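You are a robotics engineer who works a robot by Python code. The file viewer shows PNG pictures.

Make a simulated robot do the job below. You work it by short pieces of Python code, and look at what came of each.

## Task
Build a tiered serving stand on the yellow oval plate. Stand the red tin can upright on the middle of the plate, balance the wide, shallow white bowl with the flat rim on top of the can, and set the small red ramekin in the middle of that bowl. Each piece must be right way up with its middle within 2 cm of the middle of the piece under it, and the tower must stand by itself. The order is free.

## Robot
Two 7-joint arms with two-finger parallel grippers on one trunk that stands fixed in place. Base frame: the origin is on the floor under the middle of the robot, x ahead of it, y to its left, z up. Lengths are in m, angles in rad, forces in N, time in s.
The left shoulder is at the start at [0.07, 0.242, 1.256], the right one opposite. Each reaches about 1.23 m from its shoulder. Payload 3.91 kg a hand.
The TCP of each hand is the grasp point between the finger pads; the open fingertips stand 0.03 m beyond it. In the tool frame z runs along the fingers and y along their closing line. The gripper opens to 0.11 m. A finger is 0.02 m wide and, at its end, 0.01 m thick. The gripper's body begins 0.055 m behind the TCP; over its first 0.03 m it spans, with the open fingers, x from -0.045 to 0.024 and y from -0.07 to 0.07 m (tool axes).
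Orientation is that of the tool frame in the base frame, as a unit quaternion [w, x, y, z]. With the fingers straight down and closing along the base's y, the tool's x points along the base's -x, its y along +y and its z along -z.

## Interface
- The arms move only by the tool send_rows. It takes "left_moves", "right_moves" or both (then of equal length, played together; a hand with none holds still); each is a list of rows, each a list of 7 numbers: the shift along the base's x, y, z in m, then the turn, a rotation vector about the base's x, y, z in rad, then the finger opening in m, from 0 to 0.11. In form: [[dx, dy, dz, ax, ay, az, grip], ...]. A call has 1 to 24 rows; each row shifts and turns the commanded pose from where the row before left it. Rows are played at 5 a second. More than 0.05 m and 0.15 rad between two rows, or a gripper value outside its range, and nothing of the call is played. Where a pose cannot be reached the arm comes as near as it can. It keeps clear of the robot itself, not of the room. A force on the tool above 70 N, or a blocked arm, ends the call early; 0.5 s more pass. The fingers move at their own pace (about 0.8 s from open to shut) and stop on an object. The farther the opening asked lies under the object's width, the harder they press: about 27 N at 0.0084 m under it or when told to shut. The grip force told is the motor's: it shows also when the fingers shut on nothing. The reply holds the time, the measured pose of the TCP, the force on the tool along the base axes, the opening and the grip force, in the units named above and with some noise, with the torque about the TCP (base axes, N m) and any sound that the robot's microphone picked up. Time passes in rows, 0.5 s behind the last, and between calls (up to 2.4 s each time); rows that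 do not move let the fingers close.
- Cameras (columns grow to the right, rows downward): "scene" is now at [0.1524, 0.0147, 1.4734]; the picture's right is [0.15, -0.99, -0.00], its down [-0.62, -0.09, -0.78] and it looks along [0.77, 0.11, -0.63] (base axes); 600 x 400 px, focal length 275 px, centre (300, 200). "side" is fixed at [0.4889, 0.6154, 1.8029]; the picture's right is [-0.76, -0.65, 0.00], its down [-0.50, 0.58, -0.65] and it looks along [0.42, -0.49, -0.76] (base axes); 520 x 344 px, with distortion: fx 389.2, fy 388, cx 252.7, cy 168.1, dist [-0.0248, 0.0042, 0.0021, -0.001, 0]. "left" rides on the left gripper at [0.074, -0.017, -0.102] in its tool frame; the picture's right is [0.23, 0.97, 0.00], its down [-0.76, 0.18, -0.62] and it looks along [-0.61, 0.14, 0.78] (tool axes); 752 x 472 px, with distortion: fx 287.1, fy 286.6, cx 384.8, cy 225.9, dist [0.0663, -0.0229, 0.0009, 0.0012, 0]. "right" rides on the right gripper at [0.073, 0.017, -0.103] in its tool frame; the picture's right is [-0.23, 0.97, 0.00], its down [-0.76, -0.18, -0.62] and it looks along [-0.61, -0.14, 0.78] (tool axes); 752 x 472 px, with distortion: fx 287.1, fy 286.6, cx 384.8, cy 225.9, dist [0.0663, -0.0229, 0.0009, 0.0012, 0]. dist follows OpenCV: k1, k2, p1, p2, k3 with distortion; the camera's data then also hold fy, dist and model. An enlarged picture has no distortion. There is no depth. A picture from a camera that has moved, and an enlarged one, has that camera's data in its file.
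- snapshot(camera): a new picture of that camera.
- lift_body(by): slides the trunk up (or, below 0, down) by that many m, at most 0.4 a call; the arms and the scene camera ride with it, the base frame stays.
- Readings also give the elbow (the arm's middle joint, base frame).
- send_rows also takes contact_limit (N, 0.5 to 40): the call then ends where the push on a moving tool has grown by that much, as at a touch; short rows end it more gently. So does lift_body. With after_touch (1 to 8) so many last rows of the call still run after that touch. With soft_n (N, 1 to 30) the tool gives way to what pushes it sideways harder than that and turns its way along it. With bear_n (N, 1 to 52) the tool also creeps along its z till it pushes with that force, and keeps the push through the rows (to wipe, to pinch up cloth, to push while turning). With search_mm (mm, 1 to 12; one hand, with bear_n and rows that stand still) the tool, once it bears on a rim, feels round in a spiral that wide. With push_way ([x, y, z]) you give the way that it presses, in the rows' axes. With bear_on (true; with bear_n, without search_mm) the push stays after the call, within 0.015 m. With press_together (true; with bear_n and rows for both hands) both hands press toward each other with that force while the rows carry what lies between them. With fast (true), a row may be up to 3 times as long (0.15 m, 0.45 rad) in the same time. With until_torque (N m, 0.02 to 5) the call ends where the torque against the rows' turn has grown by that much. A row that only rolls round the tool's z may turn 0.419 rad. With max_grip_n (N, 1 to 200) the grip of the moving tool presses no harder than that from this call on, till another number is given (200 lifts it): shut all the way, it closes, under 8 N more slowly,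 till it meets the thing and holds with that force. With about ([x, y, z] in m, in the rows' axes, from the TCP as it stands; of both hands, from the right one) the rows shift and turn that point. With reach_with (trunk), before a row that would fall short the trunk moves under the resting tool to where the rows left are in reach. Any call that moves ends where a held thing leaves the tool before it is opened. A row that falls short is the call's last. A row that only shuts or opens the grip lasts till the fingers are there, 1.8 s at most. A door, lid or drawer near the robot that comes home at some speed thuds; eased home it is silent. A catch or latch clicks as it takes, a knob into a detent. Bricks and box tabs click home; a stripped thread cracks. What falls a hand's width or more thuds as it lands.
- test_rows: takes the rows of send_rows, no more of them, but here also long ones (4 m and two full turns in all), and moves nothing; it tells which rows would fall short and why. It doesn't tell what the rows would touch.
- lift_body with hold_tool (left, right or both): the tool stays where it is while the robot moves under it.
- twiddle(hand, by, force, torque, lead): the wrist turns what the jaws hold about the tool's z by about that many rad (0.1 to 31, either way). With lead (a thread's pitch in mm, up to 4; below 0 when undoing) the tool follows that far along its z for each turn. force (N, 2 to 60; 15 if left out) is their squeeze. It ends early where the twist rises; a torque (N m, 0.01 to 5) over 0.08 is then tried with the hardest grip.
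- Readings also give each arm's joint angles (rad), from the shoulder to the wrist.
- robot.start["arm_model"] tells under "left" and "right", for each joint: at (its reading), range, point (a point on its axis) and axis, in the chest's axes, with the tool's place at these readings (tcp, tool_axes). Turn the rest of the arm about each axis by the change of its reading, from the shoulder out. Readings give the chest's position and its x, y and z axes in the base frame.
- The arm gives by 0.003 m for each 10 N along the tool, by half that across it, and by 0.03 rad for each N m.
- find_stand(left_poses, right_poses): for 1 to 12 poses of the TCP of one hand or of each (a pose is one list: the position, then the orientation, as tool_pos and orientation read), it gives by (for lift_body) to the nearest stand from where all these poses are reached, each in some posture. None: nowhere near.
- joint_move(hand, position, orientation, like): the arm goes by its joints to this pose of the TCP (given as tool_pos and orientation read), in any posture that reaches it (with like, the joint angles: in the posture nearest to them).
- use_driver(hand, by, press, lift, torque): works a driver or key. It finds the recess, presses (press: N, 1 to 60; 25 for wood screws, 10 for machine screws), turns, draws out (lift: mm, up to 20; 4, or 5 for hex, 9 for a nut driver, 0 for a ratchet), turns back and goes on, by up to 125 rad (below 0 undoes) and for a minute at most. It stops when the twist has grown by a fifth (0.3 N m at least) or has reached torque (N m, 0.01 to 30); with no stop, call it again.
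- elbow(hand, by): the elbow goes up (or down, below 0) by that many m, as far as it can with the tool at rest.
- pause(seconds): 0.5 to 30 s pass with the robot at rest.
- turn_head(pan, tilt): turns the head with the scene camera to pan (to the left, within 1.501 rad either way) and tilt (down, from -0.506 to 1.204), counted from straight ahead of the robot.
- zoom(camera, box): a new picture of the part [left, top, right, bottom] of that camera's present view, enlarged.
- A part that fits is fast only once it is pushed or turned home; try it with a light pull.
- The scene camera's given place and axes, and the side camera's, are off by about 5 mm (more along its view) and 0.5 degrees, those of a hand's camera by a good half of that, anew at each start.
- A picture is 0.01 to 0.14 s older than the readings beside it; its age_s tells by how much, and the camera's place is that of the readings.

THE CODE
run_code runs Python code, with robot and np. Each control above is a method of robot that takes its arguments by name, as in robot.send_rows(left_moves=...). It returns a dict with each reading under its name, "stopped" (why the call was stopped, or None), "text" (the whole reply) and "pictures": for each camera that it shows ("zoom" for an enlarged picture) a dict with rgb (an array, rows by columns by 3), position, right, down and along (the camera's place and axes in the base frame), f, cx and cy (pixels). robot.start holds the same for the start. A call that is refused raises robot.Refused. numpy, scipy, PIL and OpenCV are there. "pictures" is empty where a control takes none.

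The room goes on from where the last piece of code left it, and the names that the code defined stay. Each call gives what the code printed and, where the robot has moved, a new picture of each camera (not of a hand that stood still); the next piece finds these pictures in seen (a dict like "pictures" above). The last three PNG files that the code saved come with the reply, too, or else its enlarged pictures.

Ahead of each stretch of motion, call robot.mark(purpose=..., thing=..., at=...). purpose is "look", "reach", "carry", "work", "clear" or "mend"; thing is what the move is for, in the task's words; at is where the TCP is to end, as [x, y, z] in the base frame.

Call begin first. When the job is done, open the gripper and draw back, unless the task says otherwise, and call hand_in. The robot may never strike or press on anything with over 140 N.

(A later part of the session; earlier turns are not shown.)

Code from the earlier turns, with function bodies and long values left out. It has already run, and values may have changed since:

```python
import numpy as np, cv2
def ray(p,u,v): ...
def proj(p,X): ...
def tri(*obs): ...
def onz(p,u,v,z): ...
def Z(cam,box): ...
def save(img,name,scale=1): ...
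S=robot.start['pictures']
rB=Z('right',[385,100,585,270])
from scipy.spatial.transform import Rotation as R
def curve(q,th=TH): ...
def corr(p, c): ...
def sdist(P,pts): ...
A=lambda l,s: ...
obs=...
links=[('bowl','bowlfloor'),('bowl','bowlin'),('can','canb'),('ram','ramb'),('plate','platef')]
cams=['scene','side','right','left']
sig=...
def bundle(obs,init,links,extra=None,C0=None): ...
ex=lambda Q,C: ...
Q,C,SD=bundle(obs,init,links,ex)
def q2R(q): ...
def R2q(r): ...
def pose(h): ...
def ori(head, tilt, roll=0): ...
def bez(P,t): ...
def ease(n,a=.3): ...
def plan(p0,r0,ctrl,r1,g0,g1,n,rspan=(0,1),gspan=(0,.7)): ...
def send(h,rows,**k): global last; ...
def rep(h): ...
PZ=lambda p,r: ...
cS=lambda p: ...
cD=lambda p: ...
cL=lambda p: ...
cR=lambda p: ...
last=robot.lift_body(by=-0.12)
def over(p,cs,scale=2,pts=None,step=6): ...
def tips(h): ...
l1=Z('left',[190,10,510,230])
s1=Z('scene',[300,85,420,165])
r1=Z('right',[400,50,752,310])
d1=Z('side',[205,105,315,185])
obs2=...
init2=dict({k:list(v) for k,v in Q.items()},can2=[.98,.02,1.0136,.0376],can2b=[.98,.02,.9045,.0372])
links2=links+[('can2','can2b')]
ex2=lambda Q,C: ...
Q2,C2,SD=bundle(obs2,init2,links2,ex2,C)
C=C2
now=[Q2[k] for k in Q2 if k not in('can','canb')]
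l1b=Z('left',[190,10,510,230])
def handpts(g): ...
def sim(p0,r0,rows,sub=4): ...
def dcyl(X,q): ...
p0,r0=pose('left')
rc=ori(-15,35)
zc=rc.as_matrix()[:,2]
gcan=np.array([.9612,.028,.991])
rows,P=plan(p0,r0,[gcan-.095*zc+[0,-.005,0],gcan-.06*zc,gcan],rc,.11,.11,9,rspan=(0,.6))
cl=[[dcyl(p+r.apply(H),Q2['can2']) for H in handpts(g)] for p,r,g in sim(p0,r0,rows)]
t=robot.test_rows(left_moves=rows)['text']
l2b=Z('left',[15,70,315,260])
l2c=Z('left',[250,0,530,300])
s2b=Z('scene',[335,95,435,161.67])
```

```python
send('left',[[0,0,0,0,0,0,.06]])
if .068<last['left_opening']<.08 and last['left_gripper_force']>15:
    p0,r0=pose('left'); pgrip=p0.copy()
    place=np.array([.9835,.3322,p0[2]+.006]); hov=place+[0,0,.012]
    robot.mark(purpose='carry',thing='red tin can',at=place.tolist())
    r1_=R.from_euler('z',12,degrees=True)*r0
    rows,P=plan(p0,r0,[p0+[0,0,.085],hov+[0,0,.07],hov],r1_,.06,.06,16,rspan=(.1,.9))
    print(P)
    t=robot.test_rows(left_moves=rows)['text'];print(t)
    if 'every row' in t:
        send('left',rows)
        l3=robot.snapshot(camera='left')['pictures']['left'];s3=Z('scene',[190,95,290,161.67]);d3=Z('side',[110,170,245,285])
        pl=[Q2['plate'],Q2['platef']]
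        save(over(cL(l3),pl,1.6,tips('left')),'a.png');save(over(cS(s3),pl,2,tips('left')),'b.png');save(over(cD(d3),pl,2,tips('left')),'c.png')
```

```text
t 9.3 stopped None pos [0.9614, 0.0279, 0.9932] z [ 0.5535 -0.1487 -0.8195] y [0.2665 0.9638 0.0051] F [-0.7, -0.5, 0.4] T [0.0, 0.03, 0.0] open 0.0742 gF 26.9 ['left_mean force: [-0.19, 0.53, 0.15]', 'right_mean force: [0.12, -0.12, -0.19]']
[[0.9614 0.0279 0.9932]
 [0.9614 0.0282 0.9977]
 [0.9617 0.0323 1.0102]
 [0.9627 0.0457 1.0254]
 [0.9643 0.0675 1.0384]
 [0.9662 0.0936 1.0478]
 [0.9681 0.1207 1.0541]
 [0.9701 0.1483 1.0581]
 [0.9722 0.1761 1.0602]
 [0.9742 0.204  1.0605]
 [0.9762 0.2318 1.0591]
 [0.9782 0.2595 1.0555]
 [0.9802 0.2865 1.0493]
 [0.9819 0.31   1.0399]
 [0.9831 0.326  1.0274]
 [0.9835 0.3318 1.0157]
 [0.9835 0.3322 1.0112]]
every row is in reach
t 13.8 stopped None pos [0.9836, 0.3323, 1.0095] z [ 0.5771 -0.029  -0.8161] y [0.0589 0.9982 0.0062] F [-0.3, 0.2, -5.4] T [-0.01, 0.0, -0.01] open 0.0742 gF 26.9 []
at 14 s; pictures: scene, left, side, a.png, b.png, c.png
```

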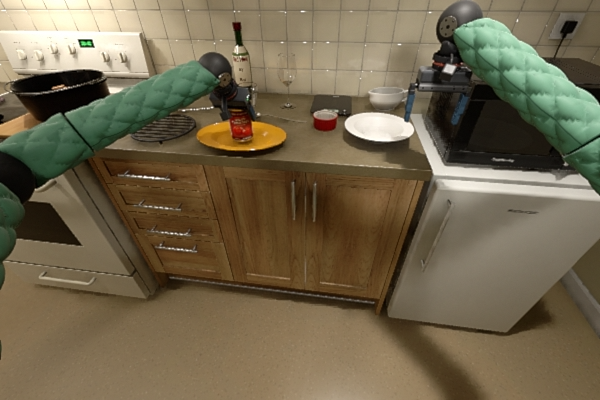

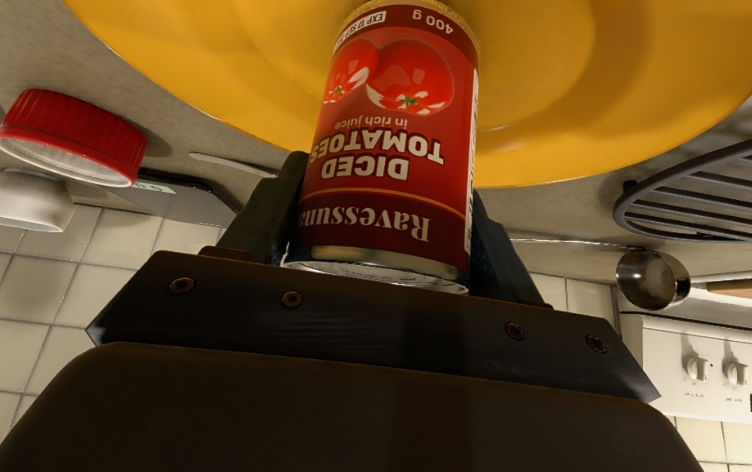

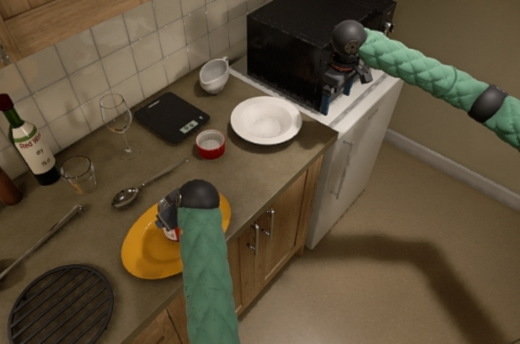

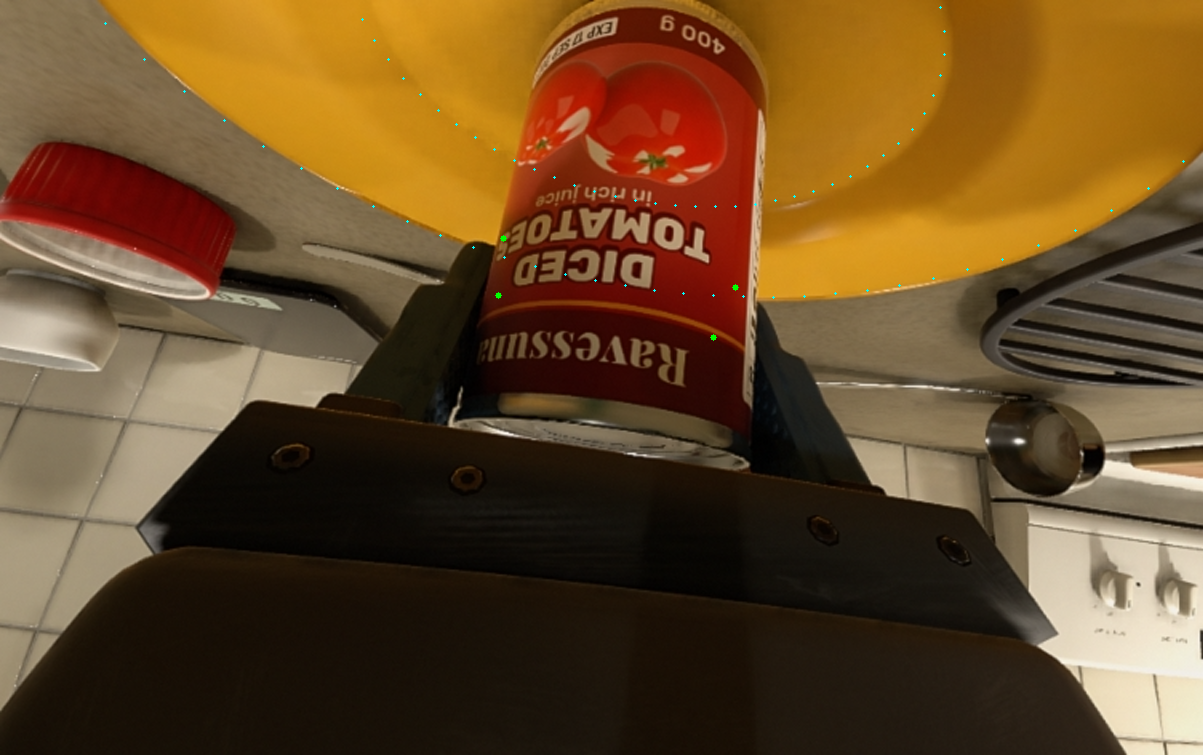

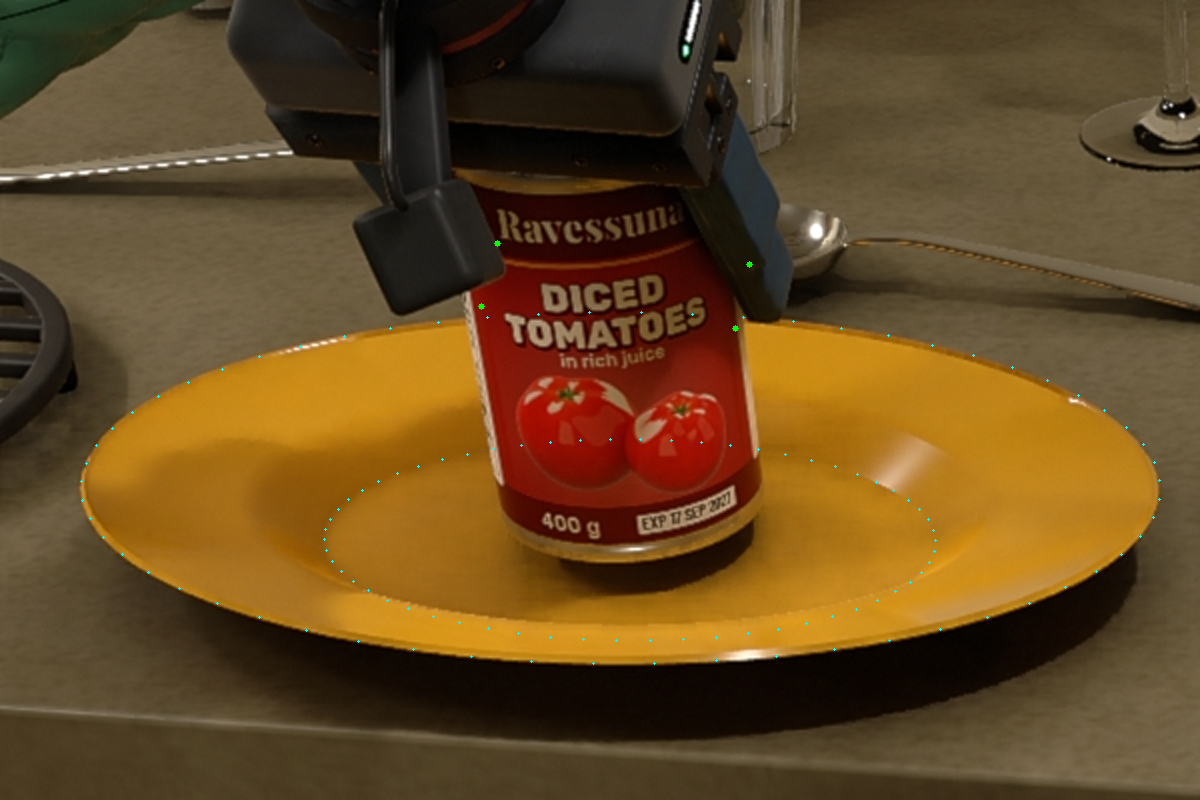

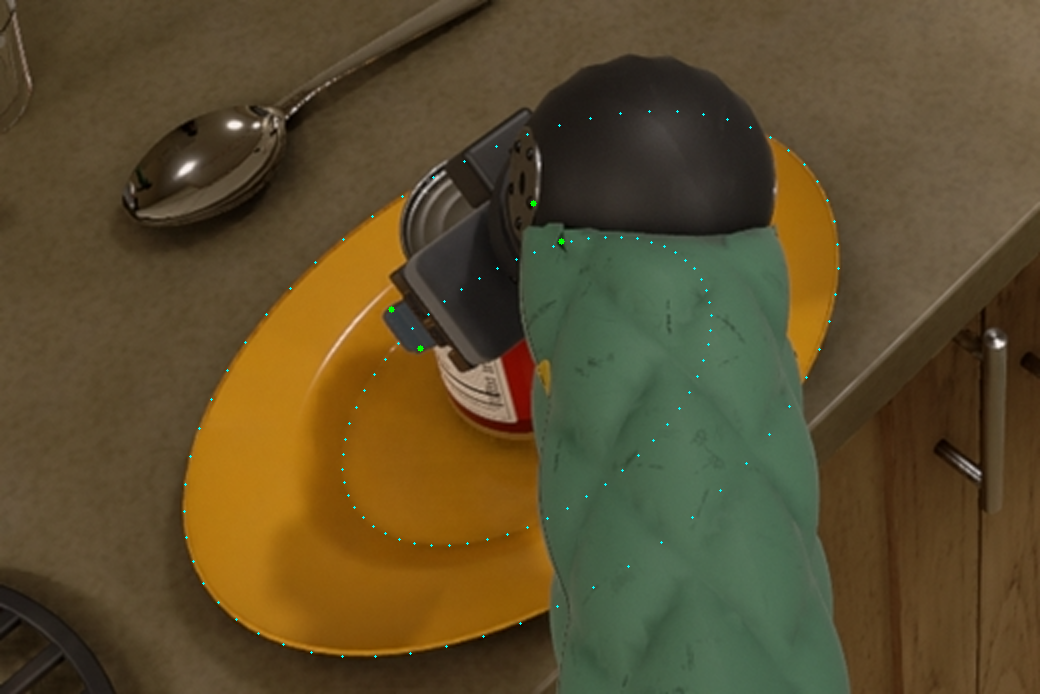

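```python
rows=[[0,0,-.004,0,0,0,.06]]+[[0,0,-.003,0,0,0,.06]]+[[0,0,-.0015,0,0,0,.06]]*8
send('left',rows,contact_limit=4.0)
print(last['text'])
```

```text
t 15.9 stopped stopped in row 8 (left hand): the force on the tool changed by as much as was asked; the commanded pose now lies on the row's line, as far along as the tool got pos [0.9833, 0.332, 0.9993] z [ 0.5766 -0.0303 -0.8164] y [0.0576 0.9983 0.0036] F [0.4, 0.6, -3.6] T [-0.02, 0.04, 0.0] open 0.0742 gF 27.0 []
time: 15.9
left_tool_pos: [0.9833, 0.332, 0.9993]
left_orientation: [0.303, 0.028, 0.953, -0.007]
left_contact_force: [0.4, 0.6, -3.6]
left_ft_torque: [-0.02, 0.04, 0.0]
left_opening: 0.0742
left_gripper_force: 27.0
left_joint angles: [1.391, 0.831, -1.246, 1.546, 1.068, -1.251, 0.649]
left_elbow: [0.454, 0.618, 1.0766]
right_tool_pos: [0.8923, -0.2286, 1.0793]
right_orientation: [-0.002, -0.001, 1.0, -0.002]
right_contact_force: [0.2, -0.1, 0.9]
right_ft_torque: [0.0, 0.01, -0.01]
right_opening: 0.1102
right_gripper_force: 0.0
right_joint angles: [1.381, 0.597, -0.981, 1.475, 1.337, -2.021, 0.775]
right_elbow: [0.5292, -0.5221, 1.0691]
left joints allow a turn about the tool's z of: [3.665, -3.491]
trunk travel left (down, up): [-0.58, 0.36]
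chest position: [0.0136, 0.0028, 1.1336]
chest axes: [[0.9999, 0.0, -0.0116], [0.0, 1.0, -0.001], [0.0116, 0.001, 0.9999]]
head pan, tilt: [0.147, 0.672]
stopped in row 8 (left hand): the force on the tool changed by as much as was asked; the commanded pose now lies on the row's line, as far along as the tool got
at 16 s; pictures: scene, left, side
```

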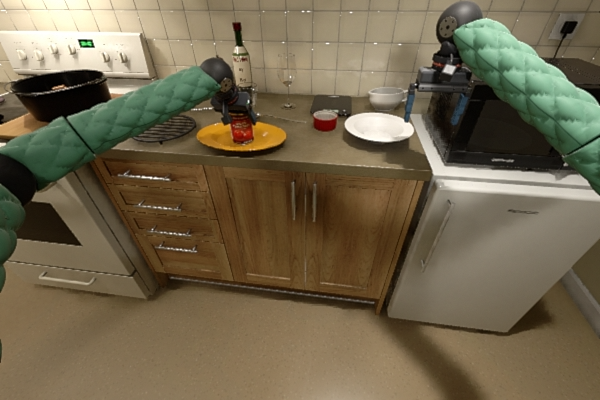

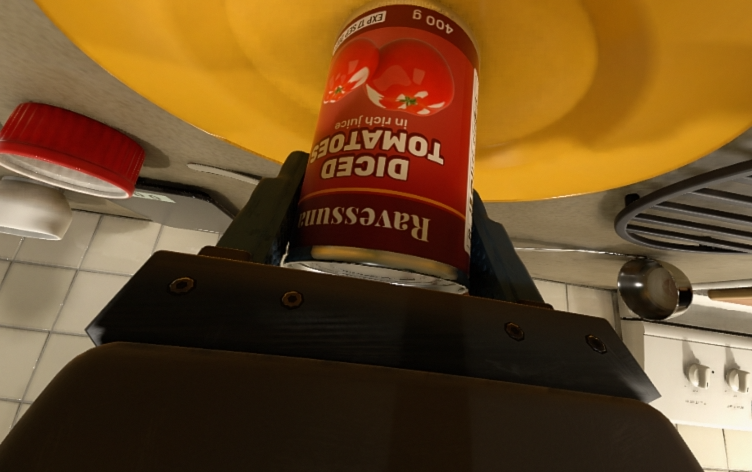

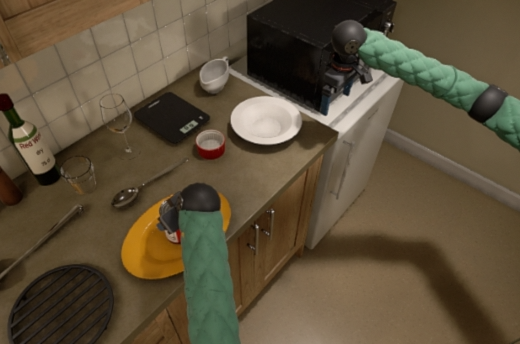

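```python
p0,r0=pose('left'); pcanplace=p0.copy(); z0=r0.as_matrix()[:,2]
park=np.array([.77,.46,1.11]); rp=ori(-25,45)
rows,P=plan(p0,r0,[p0-.11*z0,p0-.17*z0,park],rp,.11,.11,13,rspan=(.35,1))
rows=[[0,0,0,0,0,0,.11]]+rows
canq=np.array([.9833,.332,1.027,.0375])
cl=[[dcyl(p+r.apply(H),canq) for H in handpts(g)] for p,r,g in sim(p0,r0,rows)]
print(P,np.min(cl,0))
t=robot.test_rows(left_moves=rows)['text'];print(t)
if 'every row' in t and np.min(cl)>.008:
    robot.mark(purpose='clear',thing='red tin can',at=park.tolist())
    send('left',rows)
    l4=Z('left',[230,90,530,280]);s4=Z('scene',[190,95,290,161.67]);d4=Z('side',[110,170,245,285])
    pl=[Q2['plate'],Q2['platef'],canq,canq-[0,0,.109,.0005]]
    save(over(cL(l4),pl,1.6,tips('left')),'a.png');save(over(cS(s4),pl,2,tips('left')),'b.png');save(over(cD(d4),pl,2,tips('left')),'c.png')
```

```text
[[0.9833 0.332  0.9993]
 [0.9798 0.3322 1.0042]
 [0.97   0.3327 1.0181]
 [0.955  0.3339 1.0386]
 [0.9367 0.3367 1.0617]
 [0.9164 0.3422 1.083 ]
 [0.894  0.3523 1.1002]
 [0.8705 0.3671 1.1113]
 [0.8472 0.3851 1.1167]
 [0.8247 0.405  1.1179]
 [0.8034 0.4255 1.1163]
 [0.7857 0.4435 1.1135]
 [0.7741 0.4557 1.111 ]
 [0.77   0.46   1.11  ]] [0.0172 0.0107]
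every row is in reach
t 19.4 stopped None pos [0.7704, 0.4617, 1.1101] z [ 0.6372 -0.303  -0.7087] y [ 0.426   0.9047 -0.0038] F [-0.6, 0.6, -1.1] T [0.02, 0.0, 0.0] open 0.1101 gF 0.0 []
at 19 s; pictures: scene, left, side, a.png, b.png, c.png
```

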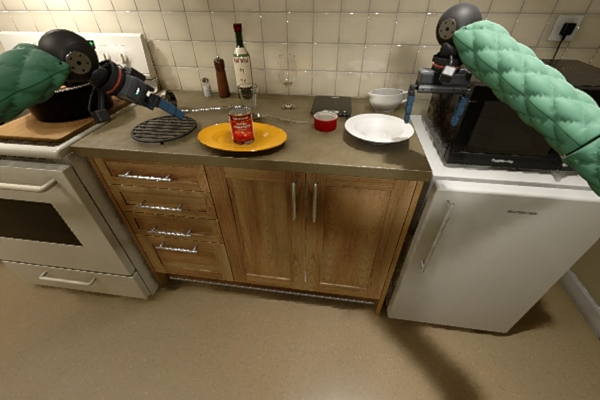

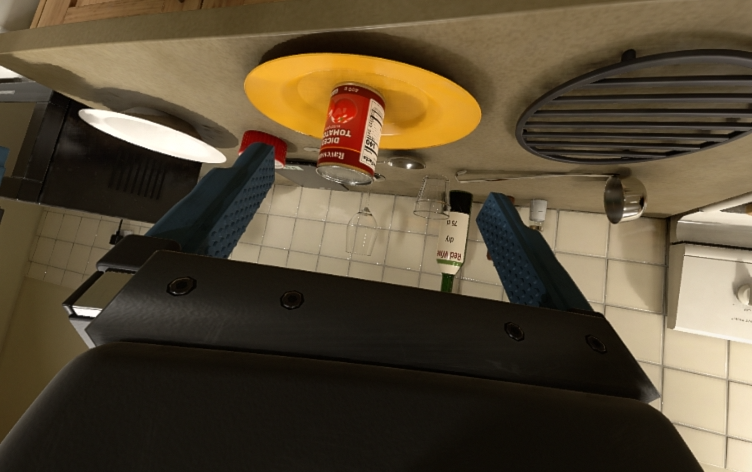

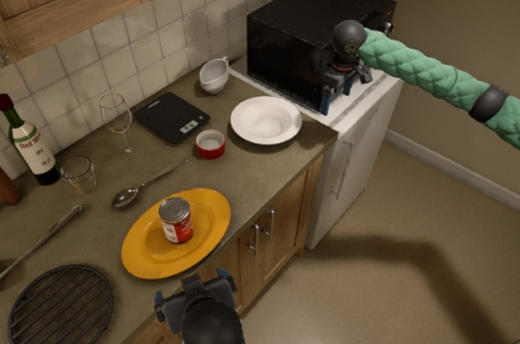

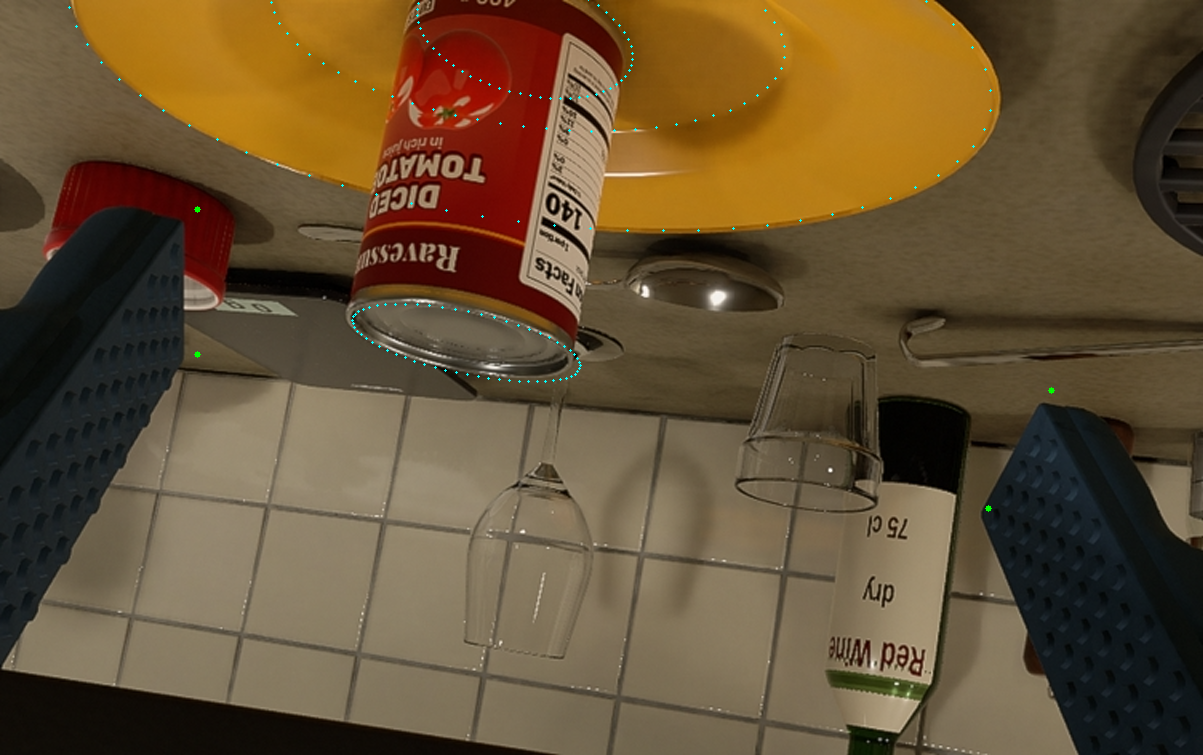

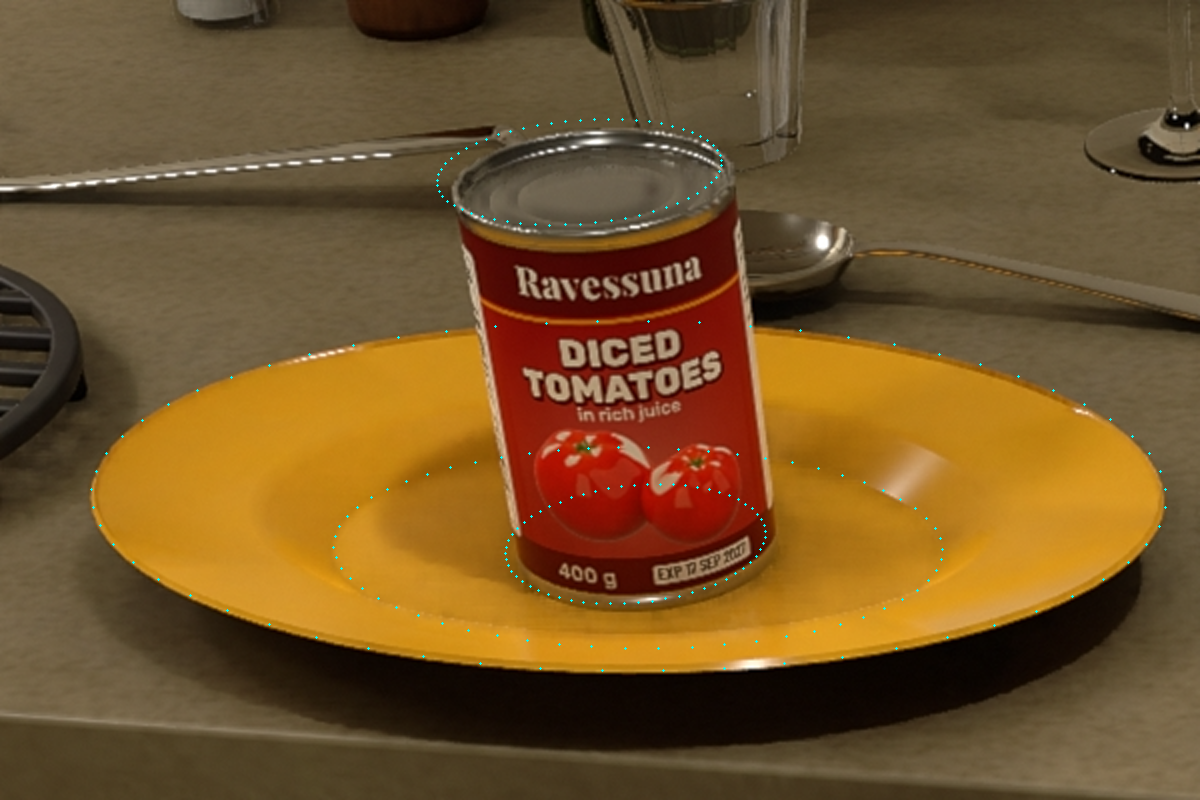

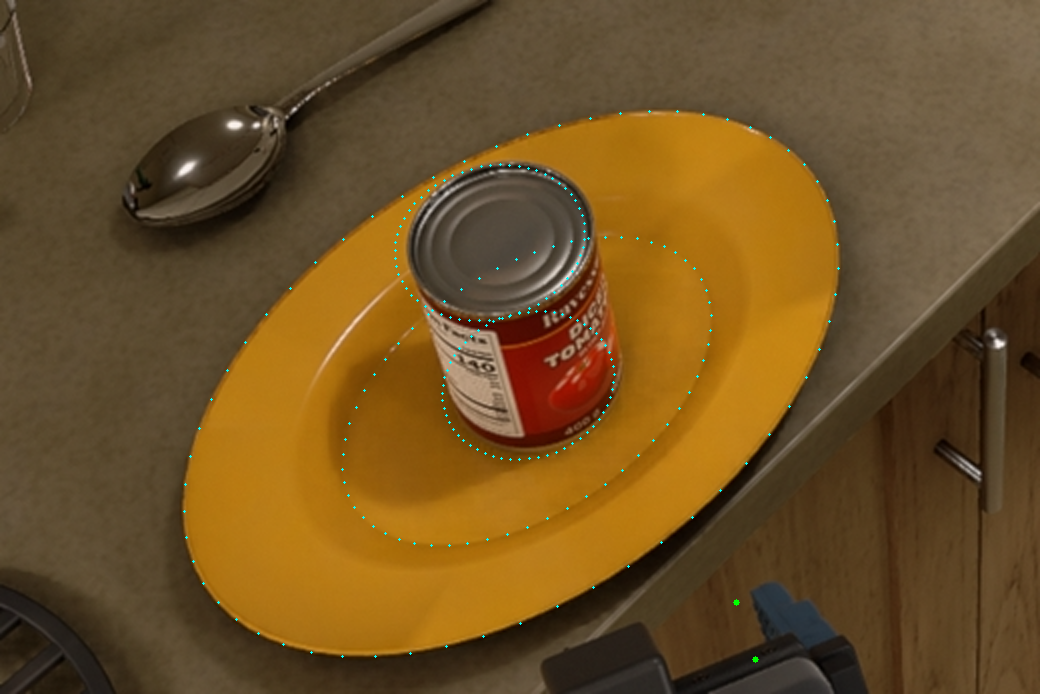

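```python
gam=lambda p,g=.6:dict(p,rgb=np.clip((p['rgb']/255.)**g*255,0,255).astype(np.uint8))
l5=Z('left',[65,75,245,188]); s5=Z('scene',[330,95,430,161.67]); d5=Z('side',[222,88,312,152])
bw=[Q2['bowl'],Q2['bowlin'],Q2['bowlfloor']]
save(over(gam(cL(l5)),bw,1.6),'a.png');save(over(gam(cS(s5)),bw,2,tips('right')),'b.png');save(over(cD(d5),bw,2),'c.png')
```

```text
at 19 s; pictures: a.png, b.png, c.png
```

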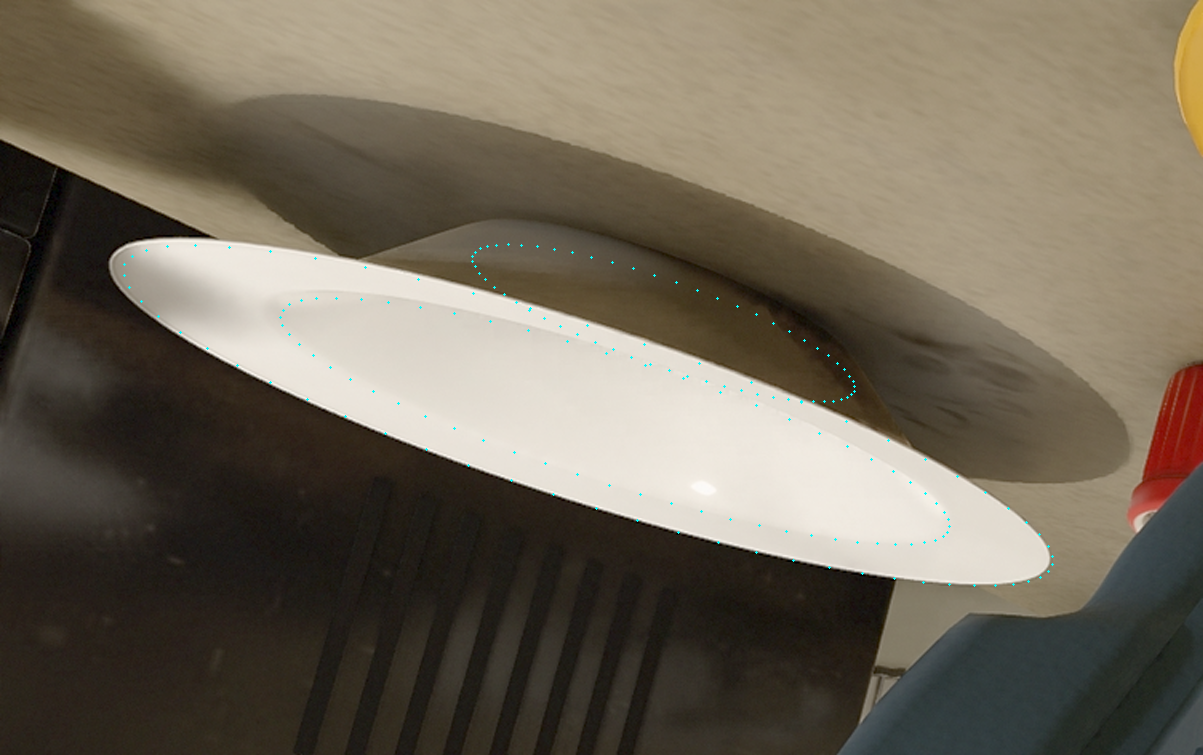

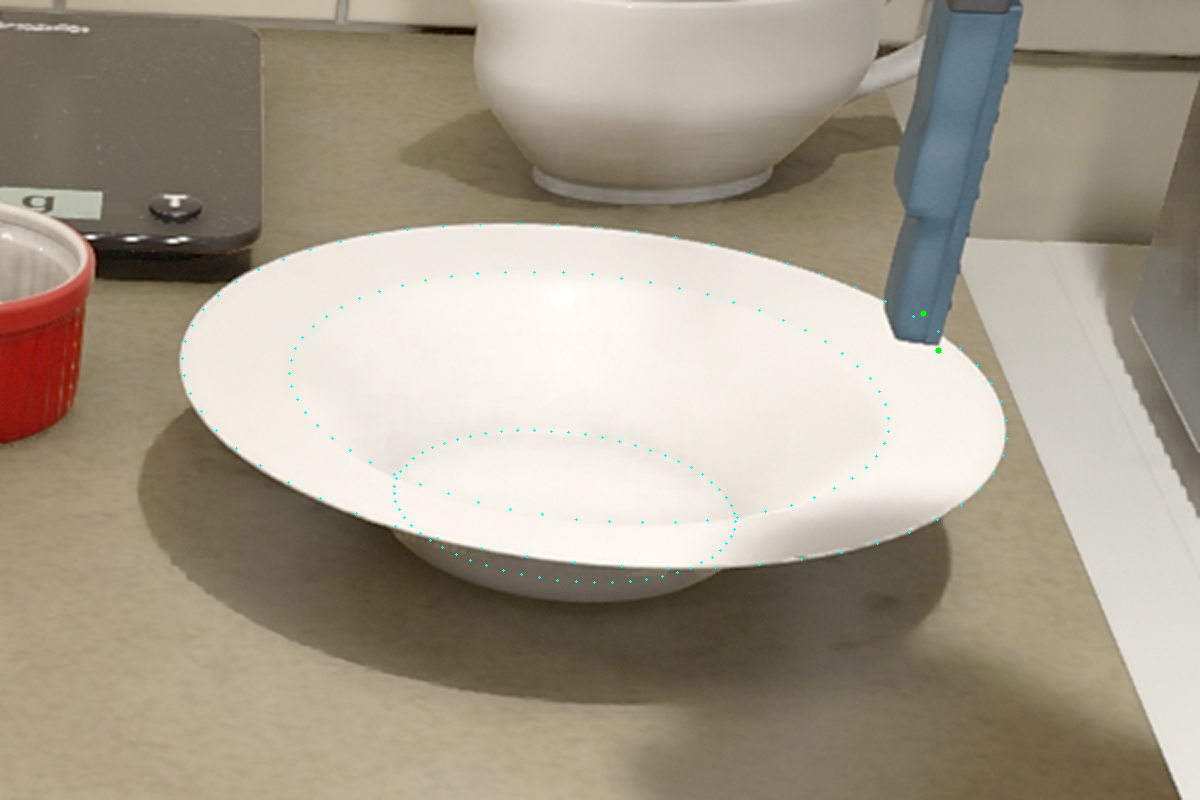

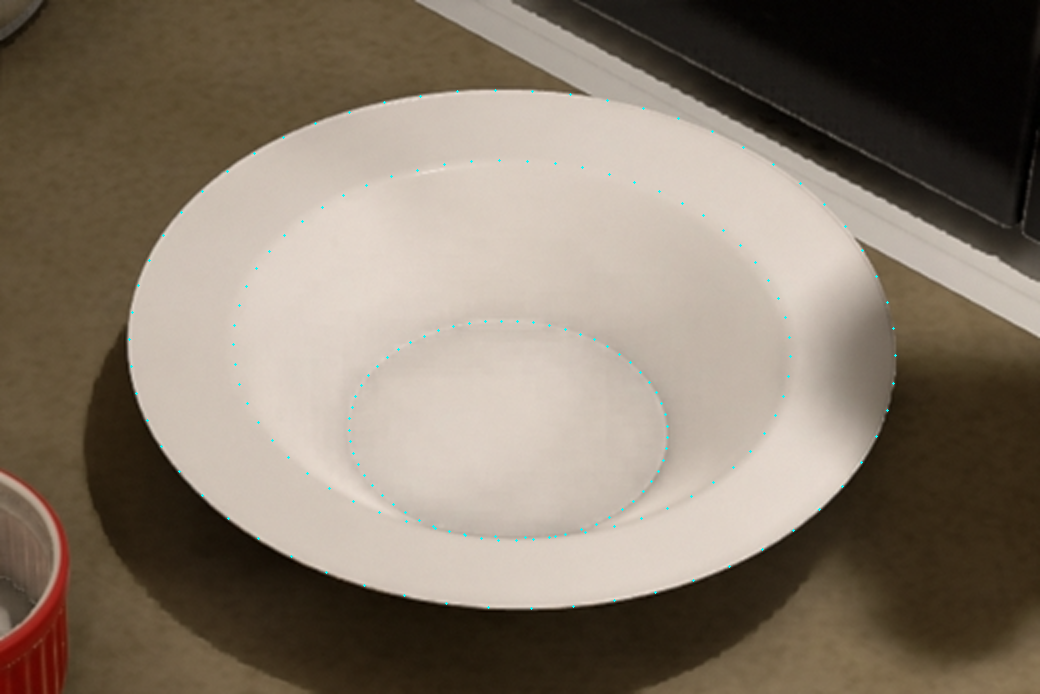

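```python
import time
from scipy.sparse import lil_matrix
obs3=[o for o in obs2 if o[0]!='bowlin' or o[1]!='right']+[
('bowl','left',l2b,A([(65,250),(90,209),(160,186),(260,180),(400,191),(600,228),(800,282),(1100,402),(100,312),(200,391),(400,491),(580,557),(950,649),(1080,666)],1.6)),
('bowlbase','left',l2b,A([(730,214),(800,221),(870,240),(940,267)],1.6)),
('can2','left',l2c,A([(341,657),(360,675),(400,685),(780,729),(811,722)],1.6)),
('can2b','left',l2c,A([(480,70),(520,26),(560,2),(740,10),(790,50),(825,100)],1.6)),
('plate','left',l3,A([(102,0),(160,68),(260,141),(360,196),(450,236),(800,299),(950,279),(1080,228),(1190,160)],1.6)),
('ram','left',l3,A([(10,245),(60,273),(130,294),(190,300),(217,288)],1.6)),
('ramb','left',l3,A([(55,141),(110,151),(170,175),(220,205)],1.6)),
('bowl','left',l5,A([(109,265),(130,243),(200,238),(350,258),(550,310),(750,381),(900,442),(1010,508),(1050,558),(1000,584),(900,579),(700,538),(500,477),(300,397),(160,320)],1.6)),
('bowlbase','left',l5,A([(510,219),(560,225),(640,245),(720,273),(790,306)],1.6)),
('bowl','scene',s5,A([(179,358),(230,288),(380,234),(520,223),(700,242),(850,285),(985,375),(1005,430),(950,514),(800,561),(680,568),(500,550),(300,489),(210,421)],2)),
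('bowlbase','scene',s5,A([(450,572),(510,594),(580,603),(650,597)],2)),
('can3','scene',s4,A([(452,195),(490,156),(560,133),(620,128),(700,141),(735,175),(690,216),(590,236),(490,226)],2)),
('can3b','scene',s4,A([(525,578),(570,602),(640,609),(710,598),(760,574)],2)),
('plate','scene',s4,A([(91,495),(140,422),(300,358),(450,330),(800,329),(950,358),(1100,418),(1165,505),(1080,590),(900,646),(650,672),(400,651),(200,596),(120,544)],2)),
('can3','side',d4,A([(407,245),(435,189),(505,161),(570,182),(596,235),(565,293),(500,316),(435,298)],2)),
('can3b','side',d4,A([(470,428),(530,451),(580,437),(615,400)],2)),
('can3','left',l4,A([(346,315),(375,346),(450,372),(520,380),(565,374),(578,360)],1.6)),
('plate','left',l4,A([(75,0),(110,65),(220,140),(340,185),(650,233),(800,225),(920,189),(1000,100),(940,10)],1.6)),
]
init3=dict({k:list(v) for k,v in Q2.items()},bowlbase=[1.066,-.127,.912,.05],can3=[.983,.33,1.026,.0373],can3b=[.983,.33,.918,.0367])
links3=links2+[('bowl','bowlbase'),('can3','can3b')]
# fingertip corners seen by the hand cameras, in the tool frame
def toolcam(h,p):
    pp=np.array(robot.start[h+'_tool_pos']);rr=q2R(robot.start[h+'_orientation']).inv();s=S[h]
    return dict(p,position=rr.apply(s['position']-pp),right=rr.apply(s['right']),down=rr.apply(s['down']),along=rr.apply(s['along']))
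print({k:toolcam('left',l4)[k] for k in('position','along','right')},{k:toolcam('right',rB)[k] for k in('position','along','right')})
def bundle2(obs,init,links,extra,C0):
    names=list(init);pics=[];
    for o in obs:
        if o[1]!='side' and not any(o[2] is p for p in pics): pics.append(o[2])
    pi=[next((i for i,p in enumerate(pics) if p is o[2]),None) for o in obs]
    sl={};i=0
    for n in names: sl[n]=slice(i,i+len(init[n]));i+=len(init[n])
    for c in cams: sl[c]=slice(i,i+6);i+=6
    nb=i
    for k in range(len(pics)): sl[k]=slice(i,i+6);i+=6
    x=np.concatenate([init[n] for n in names]+[C0[c] for c in cams]+[np.zeros(6*len(pics))])
    th=np.linspace(0,2*np.pi,241)
    def ro(x,j):
        n,c,p,pts=obs[j];cc=x[sl[c]]+(x[sl[pi[j]]] if pi[j] is not None else 0)
        return sdist(proj(corr(p,cc),curve(x[sl[n]],th)),pts)
    def rp(x):
        Q={n:x[sl[n]] for n in names};C={c:x[sl[c]] for c in cams}
        return np.concatenate([(Q[a][:2]-Q[b][:2])/.0003 for a,b in links]+[C[c]/np.array(sig[c]) for c in cams]+[extra(Q,C),x[nb:]/np.tile([.0006]*3+[.002]*3,len(pics))])
    for it in range(7):
        Js=[];rs=[]
        for j,o in enumerate(obs):
            r=ro(x,j);J=np.zeros((len(r),len(x)))
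            for s in [sl[o[0]],sl[o[1]]]:
                for k in range(s.start,s.stop):
                    y=x.copy();y[k]+=1e-6;J[:,k]=(ro(y,j)-r)/1e-6
            if pi[j] is not None: J[:,sl[pi[j]]]=J[:,sl[o[1]]]
            w=(1+(r/1.5)**2)**-.25;Js.append(J*w[:,None]);rs.append(r*w)
        r=rp(x);J=np.stack([(rp(x+1e-6*e)-r)/1e-6 for e in np.eye(len(x))],1);Js.append(J);rs.append(r)
        J=np.concatenate(Js);r=np.concatenate(rs);x=x-np.linalg.lstsq(J,r,rcond=None)[0]
    sd=np.sqrt(np.diag(np.linalg.pinv(J.T@J)))
    print('rms',np.sqrt((r*r).mean()),[(o[0],o[1],round(float(np.sqrt((ro(x,j)**2).mean())),1)) for j,o in enumerate(obs) if np.sqrt((ro(x,j)**2).mean())>1.2])
    return {n:x[sl[n]] for n in names},{c:x[sl[c]] for c in cams},{n:sd[sl[n]] for n in names},lambda p,c:corr(p,x[sl[c]]+x[sl[next(i for i,q in enumerate(pics) if q is p)]])
ex3=lambda Q,C:np.r_[ex2(Q,C),(Q['bowlbase'][2]-Q['canb'][2])/.0007,(Q['can3'][2:]-Q['can'][2:]-[.006,0])/.0005,(Q['can3b'][2:]-Q['canb'][2:]-[.006,0])/.0005,(Q['can3'][1]-.332)/.001]
t0=time.time();Q3,C3,SD,pc=bundle2(obs3,init3,links3,ex3,C);print(time.time()-t0)
for n in Q3: print(n,Q3[n],SD[n][:3])
print(C3);C=C3
# gripper measures
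for h,p,pts in (('left',S['left'],[(158,250),(601,313)]),('right',S['right'],[(170,299),(583,238)])):
    tc=corr(toolcam(h,p),C[h]);print(h,'body',[onz(tc,u,v,-.055) for u,v in pts])
tc=corr(toolcam('left',l4),C['left']);print('tips',[onz(tc,u/1.6,v/1.6,.03) for u,v in[(184,221),(183,366),(1041,403),(981,514)]])
tc=corr(toolcam('right',rB),C['right']);print('tips',[onz(tc,u/1.6,v/1.6,.03) for u,v in[(617,196),(619,345)]])
# outer wall radius at several heights, from the silhouette
pp=pc(l5,'left');b=Q3['bowlbase']
for u,v in [(362,258),(420,240),(470,224),(850,352),(880,395),(911,445)]:
    o,d=ray(pp,u/1.6,v/1.6);X=o+np.linspace(.4,1.1,3000)[:,None]*d
    r=np.linalg.norm(X[:,:2]-b[:2],axis=1);h=X[:,2]-b[2];k=np.argmin(r-h/1.04);print(round(r[k],4),round(h[k],4))
```

```text
{'position': array([ 0.0724, -0.0164, -0.1038]), 'along': array([-0.607 ,  0.1396,  0.7824]), 'right': array([0.227 , 0.9739, 0.0023])} {'position': array([ 0.073 ,  0.0162, -0.1029]), 'along': array([-0.6068, -0.1428,  0.782 ]), 'right': array([-0.2281,  0.9737,  0.0009])}
rms 0.663000892768955 [('bowlin', 'scene', 1.4), ('can', 'right', 1.3), ('platef', 'scene', 1.5), ('can2', 'right', 1.7), ('ram', 'right', 1.4), ('plate', 'left', 1.4), ('ram', 'left', 2.5)]
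1.3486618995666504
bowl [ 1.0706 -0.1274  0.9537  0.1153] [0.0014 0.0011 0.0014]
bowlfloor [ 1.0705 -0.1274  0.9149  0.049 ] [0.0014 0.0012 0.0015]
bowlin [ 1.0706 -0.1274  0.9508  0.0842] [0.0014 0.0012 0.0014]
can [0.9354 0.0897 1.0178 0.0376] [0.0013 0.0009 0.0014]
canb [0.9354 0.0897 0.9087 0.037 ] [0.0013 0.0009 0.0014]
ram [1.1386 0.0599 0.9542 0.0451] [0.0014 0.001  0.0015]
ramb [1.1387 0.0601 0.9076 0.0409] [0.0015 0.0011 0.0015]
plate [ 0.9839  0.3357  0.9352  0.1084  0.1566 -0.0588] [0.0014 0.0009 0.0014]
platef [ 0.9839  0.3355  0.9154  0.0614  0.0903 -0.0586] [0.0014 0.0009 0.0014]
can2 [0.9622 0.0287 1.0182 0.0374] [0.0014 0.0009 0.0014]
can2b [0.962  0.0289 0.9088 0.0371] [0.0014 0.0009 0.0014]
bowlbase [ 1.0707 -0.1274  0.9085  0.0488] [0.0014 0.0012 0.0015]
can3 [0.9832 0.3316 1.0236 0.038 ] [0.0014 0.0008 0.0014]
can3b [0.9832 0.3315 0.9144 0.0369] [0.0014 0.0009 0.0015]
{'scene': array([ 0.0037, -0.0023, -0.0063, -0.0033, -0.001 ,  0.007 ]), 'side': array([-0.0014, -0.0003, -0.0011,  0.0055, -0.0002, -0.0057]), 'right': array([ 0.0016,  0.0017, -0.007 ,  0.004 , -0.0023, -0.0019]), 'left': array([-0.001 , -0.0034, -0.0017,  0.0053,  0.0042,  0.0025])}
left body [array([ 0.0213, -0.0566, -0.055 ]), array([ 0.0232,  0.0537, -0.055 ])]
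right body [array([ 0.0213, -0.059 , -0.055 ]), array([ 0.0193,  0.0544, -0.055 ])]
tips [array([ 0.0095, -0.0566,  0.03  ]), array([-0.011 , -0.0567,  0.03  ]), array([0.0093, 0.0559, 0.03  ]), array([-0.0099,  0.0558,  0.03  ])]
tips [array([0.0076, 0.0544, 0.03  ]), array([-0.0119,  0.0544,  0.03  ])]
0.0717 0.0245
0.0611 0.013
0.0517 0.0027
0.049 -0.0004
0.0599 0.0108
0.0716 0.0242
at 19 s; pictures: none, as the robot has not moved
```

```python
ZC=.9087;bc=Q3['bowl'][:2]
hd=10;ud=np.array([np.cos(np.radians(hd)),np.sin(np.radians(hd)),0])
gb=np.r_[bc,ZC+.039]-.0925*ud
p0,r0=pose('right')
for roll in (90,-90):
    rb=ori(hd,65,roll);zb=rb.as_matrix()[:,2];preb=gb-.085*zb
    print(roll,np.degrees((rb*r0.inv()).magnitude()),'cam',gb+rb.apply([.073,.017,-.103]))
    w=(rb*r0.inv()).as_rotvec()
    L=[list(preb-p0)+list(w)+[.035],list(gb-preb)+[0,0,0,.03],[0,0,.15,0,0,0,.03],[-.076,.43,0,0,0,.35,.03]]
    print(robot.test_rows(right_moves=L)['text'])
    # where the forearm's roll joint would end up
print(last['text'])
```

```text
90 99.81606580711232 cam [ 0.882  -0.0866  1.0066]
every row is in reach
-90 114.27391549991313 cam [ 0.8932 -0.2328  0.9758]
every row is in reach
time: 19.4
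left_tool_pos: [0.7704, 0.4617, 1.1101]
left_orientation: [0.372, 0.201, 0.902, -0.085]
left_contact_force: [-0.6, 0.6, -1.1]
left_ft_torque: [0.02, 0.0, 0.0]
left_opening: 0.1101
left_gripper_force: 0.0
left_joint angles: [1.332, 1.346, -1.066, 1.962, 1.484, -1.061, 0.188]
left_elbow: [0.2237, 0.7624, 1.1183]
right_tool_pos: [0.8924, -0.2285, 1.0793]
right_orientation: [-0.002, -0.001, 1.0, -0.002]
right_contact_force: [0.2, -0.5, -0.1]
right_ft_torque: [0.0, 0.0, 0.02]
right_opening: 0.1102
right_gripper_force: 0.0
right_joint angles: [1.379, 0.595, -0.983, 1.466, 1.335, -2.018, 0.768]
right_elbow: [0.5295, -0.5198, 1.0653]
left joints allow a turn about the tool's z of: [3.142, -2.793]
trunk travel left (down, up): [-0.58, 0.36]
chest position: [0.0106, 0.0037, 1.1349]
chest axes: [[1.0, 0.0001, -0.0093], [-0.0001, 1.0, -0.0021], [0.0093, 0.0021, 1.0]]
head pan, tilt: [0.147, 0.672]
at 19 s; pictures: scene, side
```

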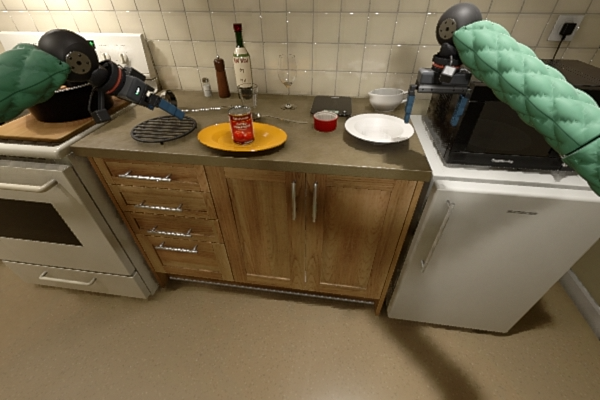

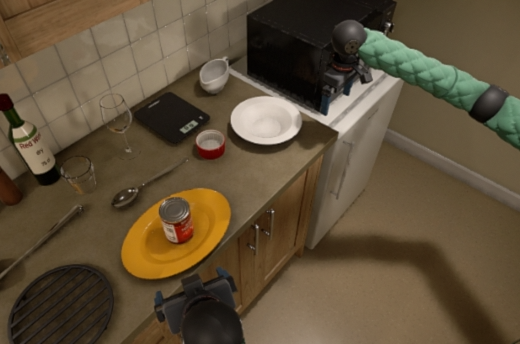

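```python
rb=ori(hd,65,-90);zb=rb.as_matrix()[:,2];preb=gb-.08*zb
p0,r0=pose('right')
rows,P=plan(p0,r0,[preb-.05*zb,preb],rb,.11,.036,19,gspan=(.1,.8))
bq=np.r_[bc,.954,.1155]
cl=[[dcyl(p+r.apply(H),bq) for H in handpts(g)]+[min((p+r.apply(H))[:,2].min() for H in handpts(g))-ZC] for p,r,g in sim(p0,r0,rows)]
print(P,np.min(cl,0))
t=robot.test_rows(right_moves=rows)['text'];print(t)
if 'every row' in t and np.min(cl)>.012:
    robot.mark(purpose='reach',thing='white bowl',at=gb.tolist())
    send('right',rows); print(preb,zb,last['right_joint angles'],last['right_elbow'])
    r6=Z('right',[150,0,600,300]); l6=Z('left',[0,60,250,220]); d6=Z('side',[220,85,370,190]); r6f=robot.snapshot(camera='right')['pictures']['right']
    bw=[Q3['bowl'],Q3['bowlin'],Q3['bowlbase']]
    save(over(gam(cR(r6),.8),bw,1.6,tips('right')),'a.png');save(over(gam(cL(l6),.8),bw,1.6,tips('right')),'b.png');save(over(cD(d6),bw,2,tips('right')),'c.png')
```

```text
[[ 0.8924 -0.2285  1.0793]
 [ 0.8921 -0.2277  1.0784]
 [ 0.8911 -0.2255  1.0758]
 [ 0.8896 -0.222   1.0715]
 [ 0.8878 -0.2174  1.0661]
 [ 0.886  -0.2122  1.0597]
 [ 0.8842 -0.2066  1.0529]
 [ 0.8828 -0.2011  1.0461]
 [ 0.8818 -0.1955  1.0392]
 [ 0.8812 -0.19    1.0322]
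 [ 0.8811 -0.1846  1.0251]
 [ 0.8817 -0.1792  1.018 ]
 [ 0.8831 -0.174   1.0109]
 [ 0.8856 -0.169   1.0038]
 [ 0.8893 -0.1646  0.9971]
 [ 0.8941 -0.1609  0.9912]
 [ 0.8994 -0.1584  0.9867]
 [ 0.9039 -0.157   0.9837]
 [ 0.907  -0.1563  0.982 ]
 [ 0.9081 -0.1561  0.9815]] [0.0299 0.1116 0.0348]
every row is in reach
t 24.4 stopped None pos [0.9052, -0.1574, 0.9838] z [ 0.891   0.1625 -0.4239] y [-0.4178 -0.0719 -0.9057] F [0.6, -0.1, 0.5] T [0.04, 0.0, -0.03] open 0.0361 gF 0.2 []
[ 0.9081 -0.1561  0.9815] [ 0.8925  0.1574 -0.4226] [1.471, 0.824, -1.567, 1.911, 0.412, -0.956, -0.262] [0.4599, -0.614, 1.0937]
at 24 s; pictures: scene, right, side, a.png, b.png, c.png
```

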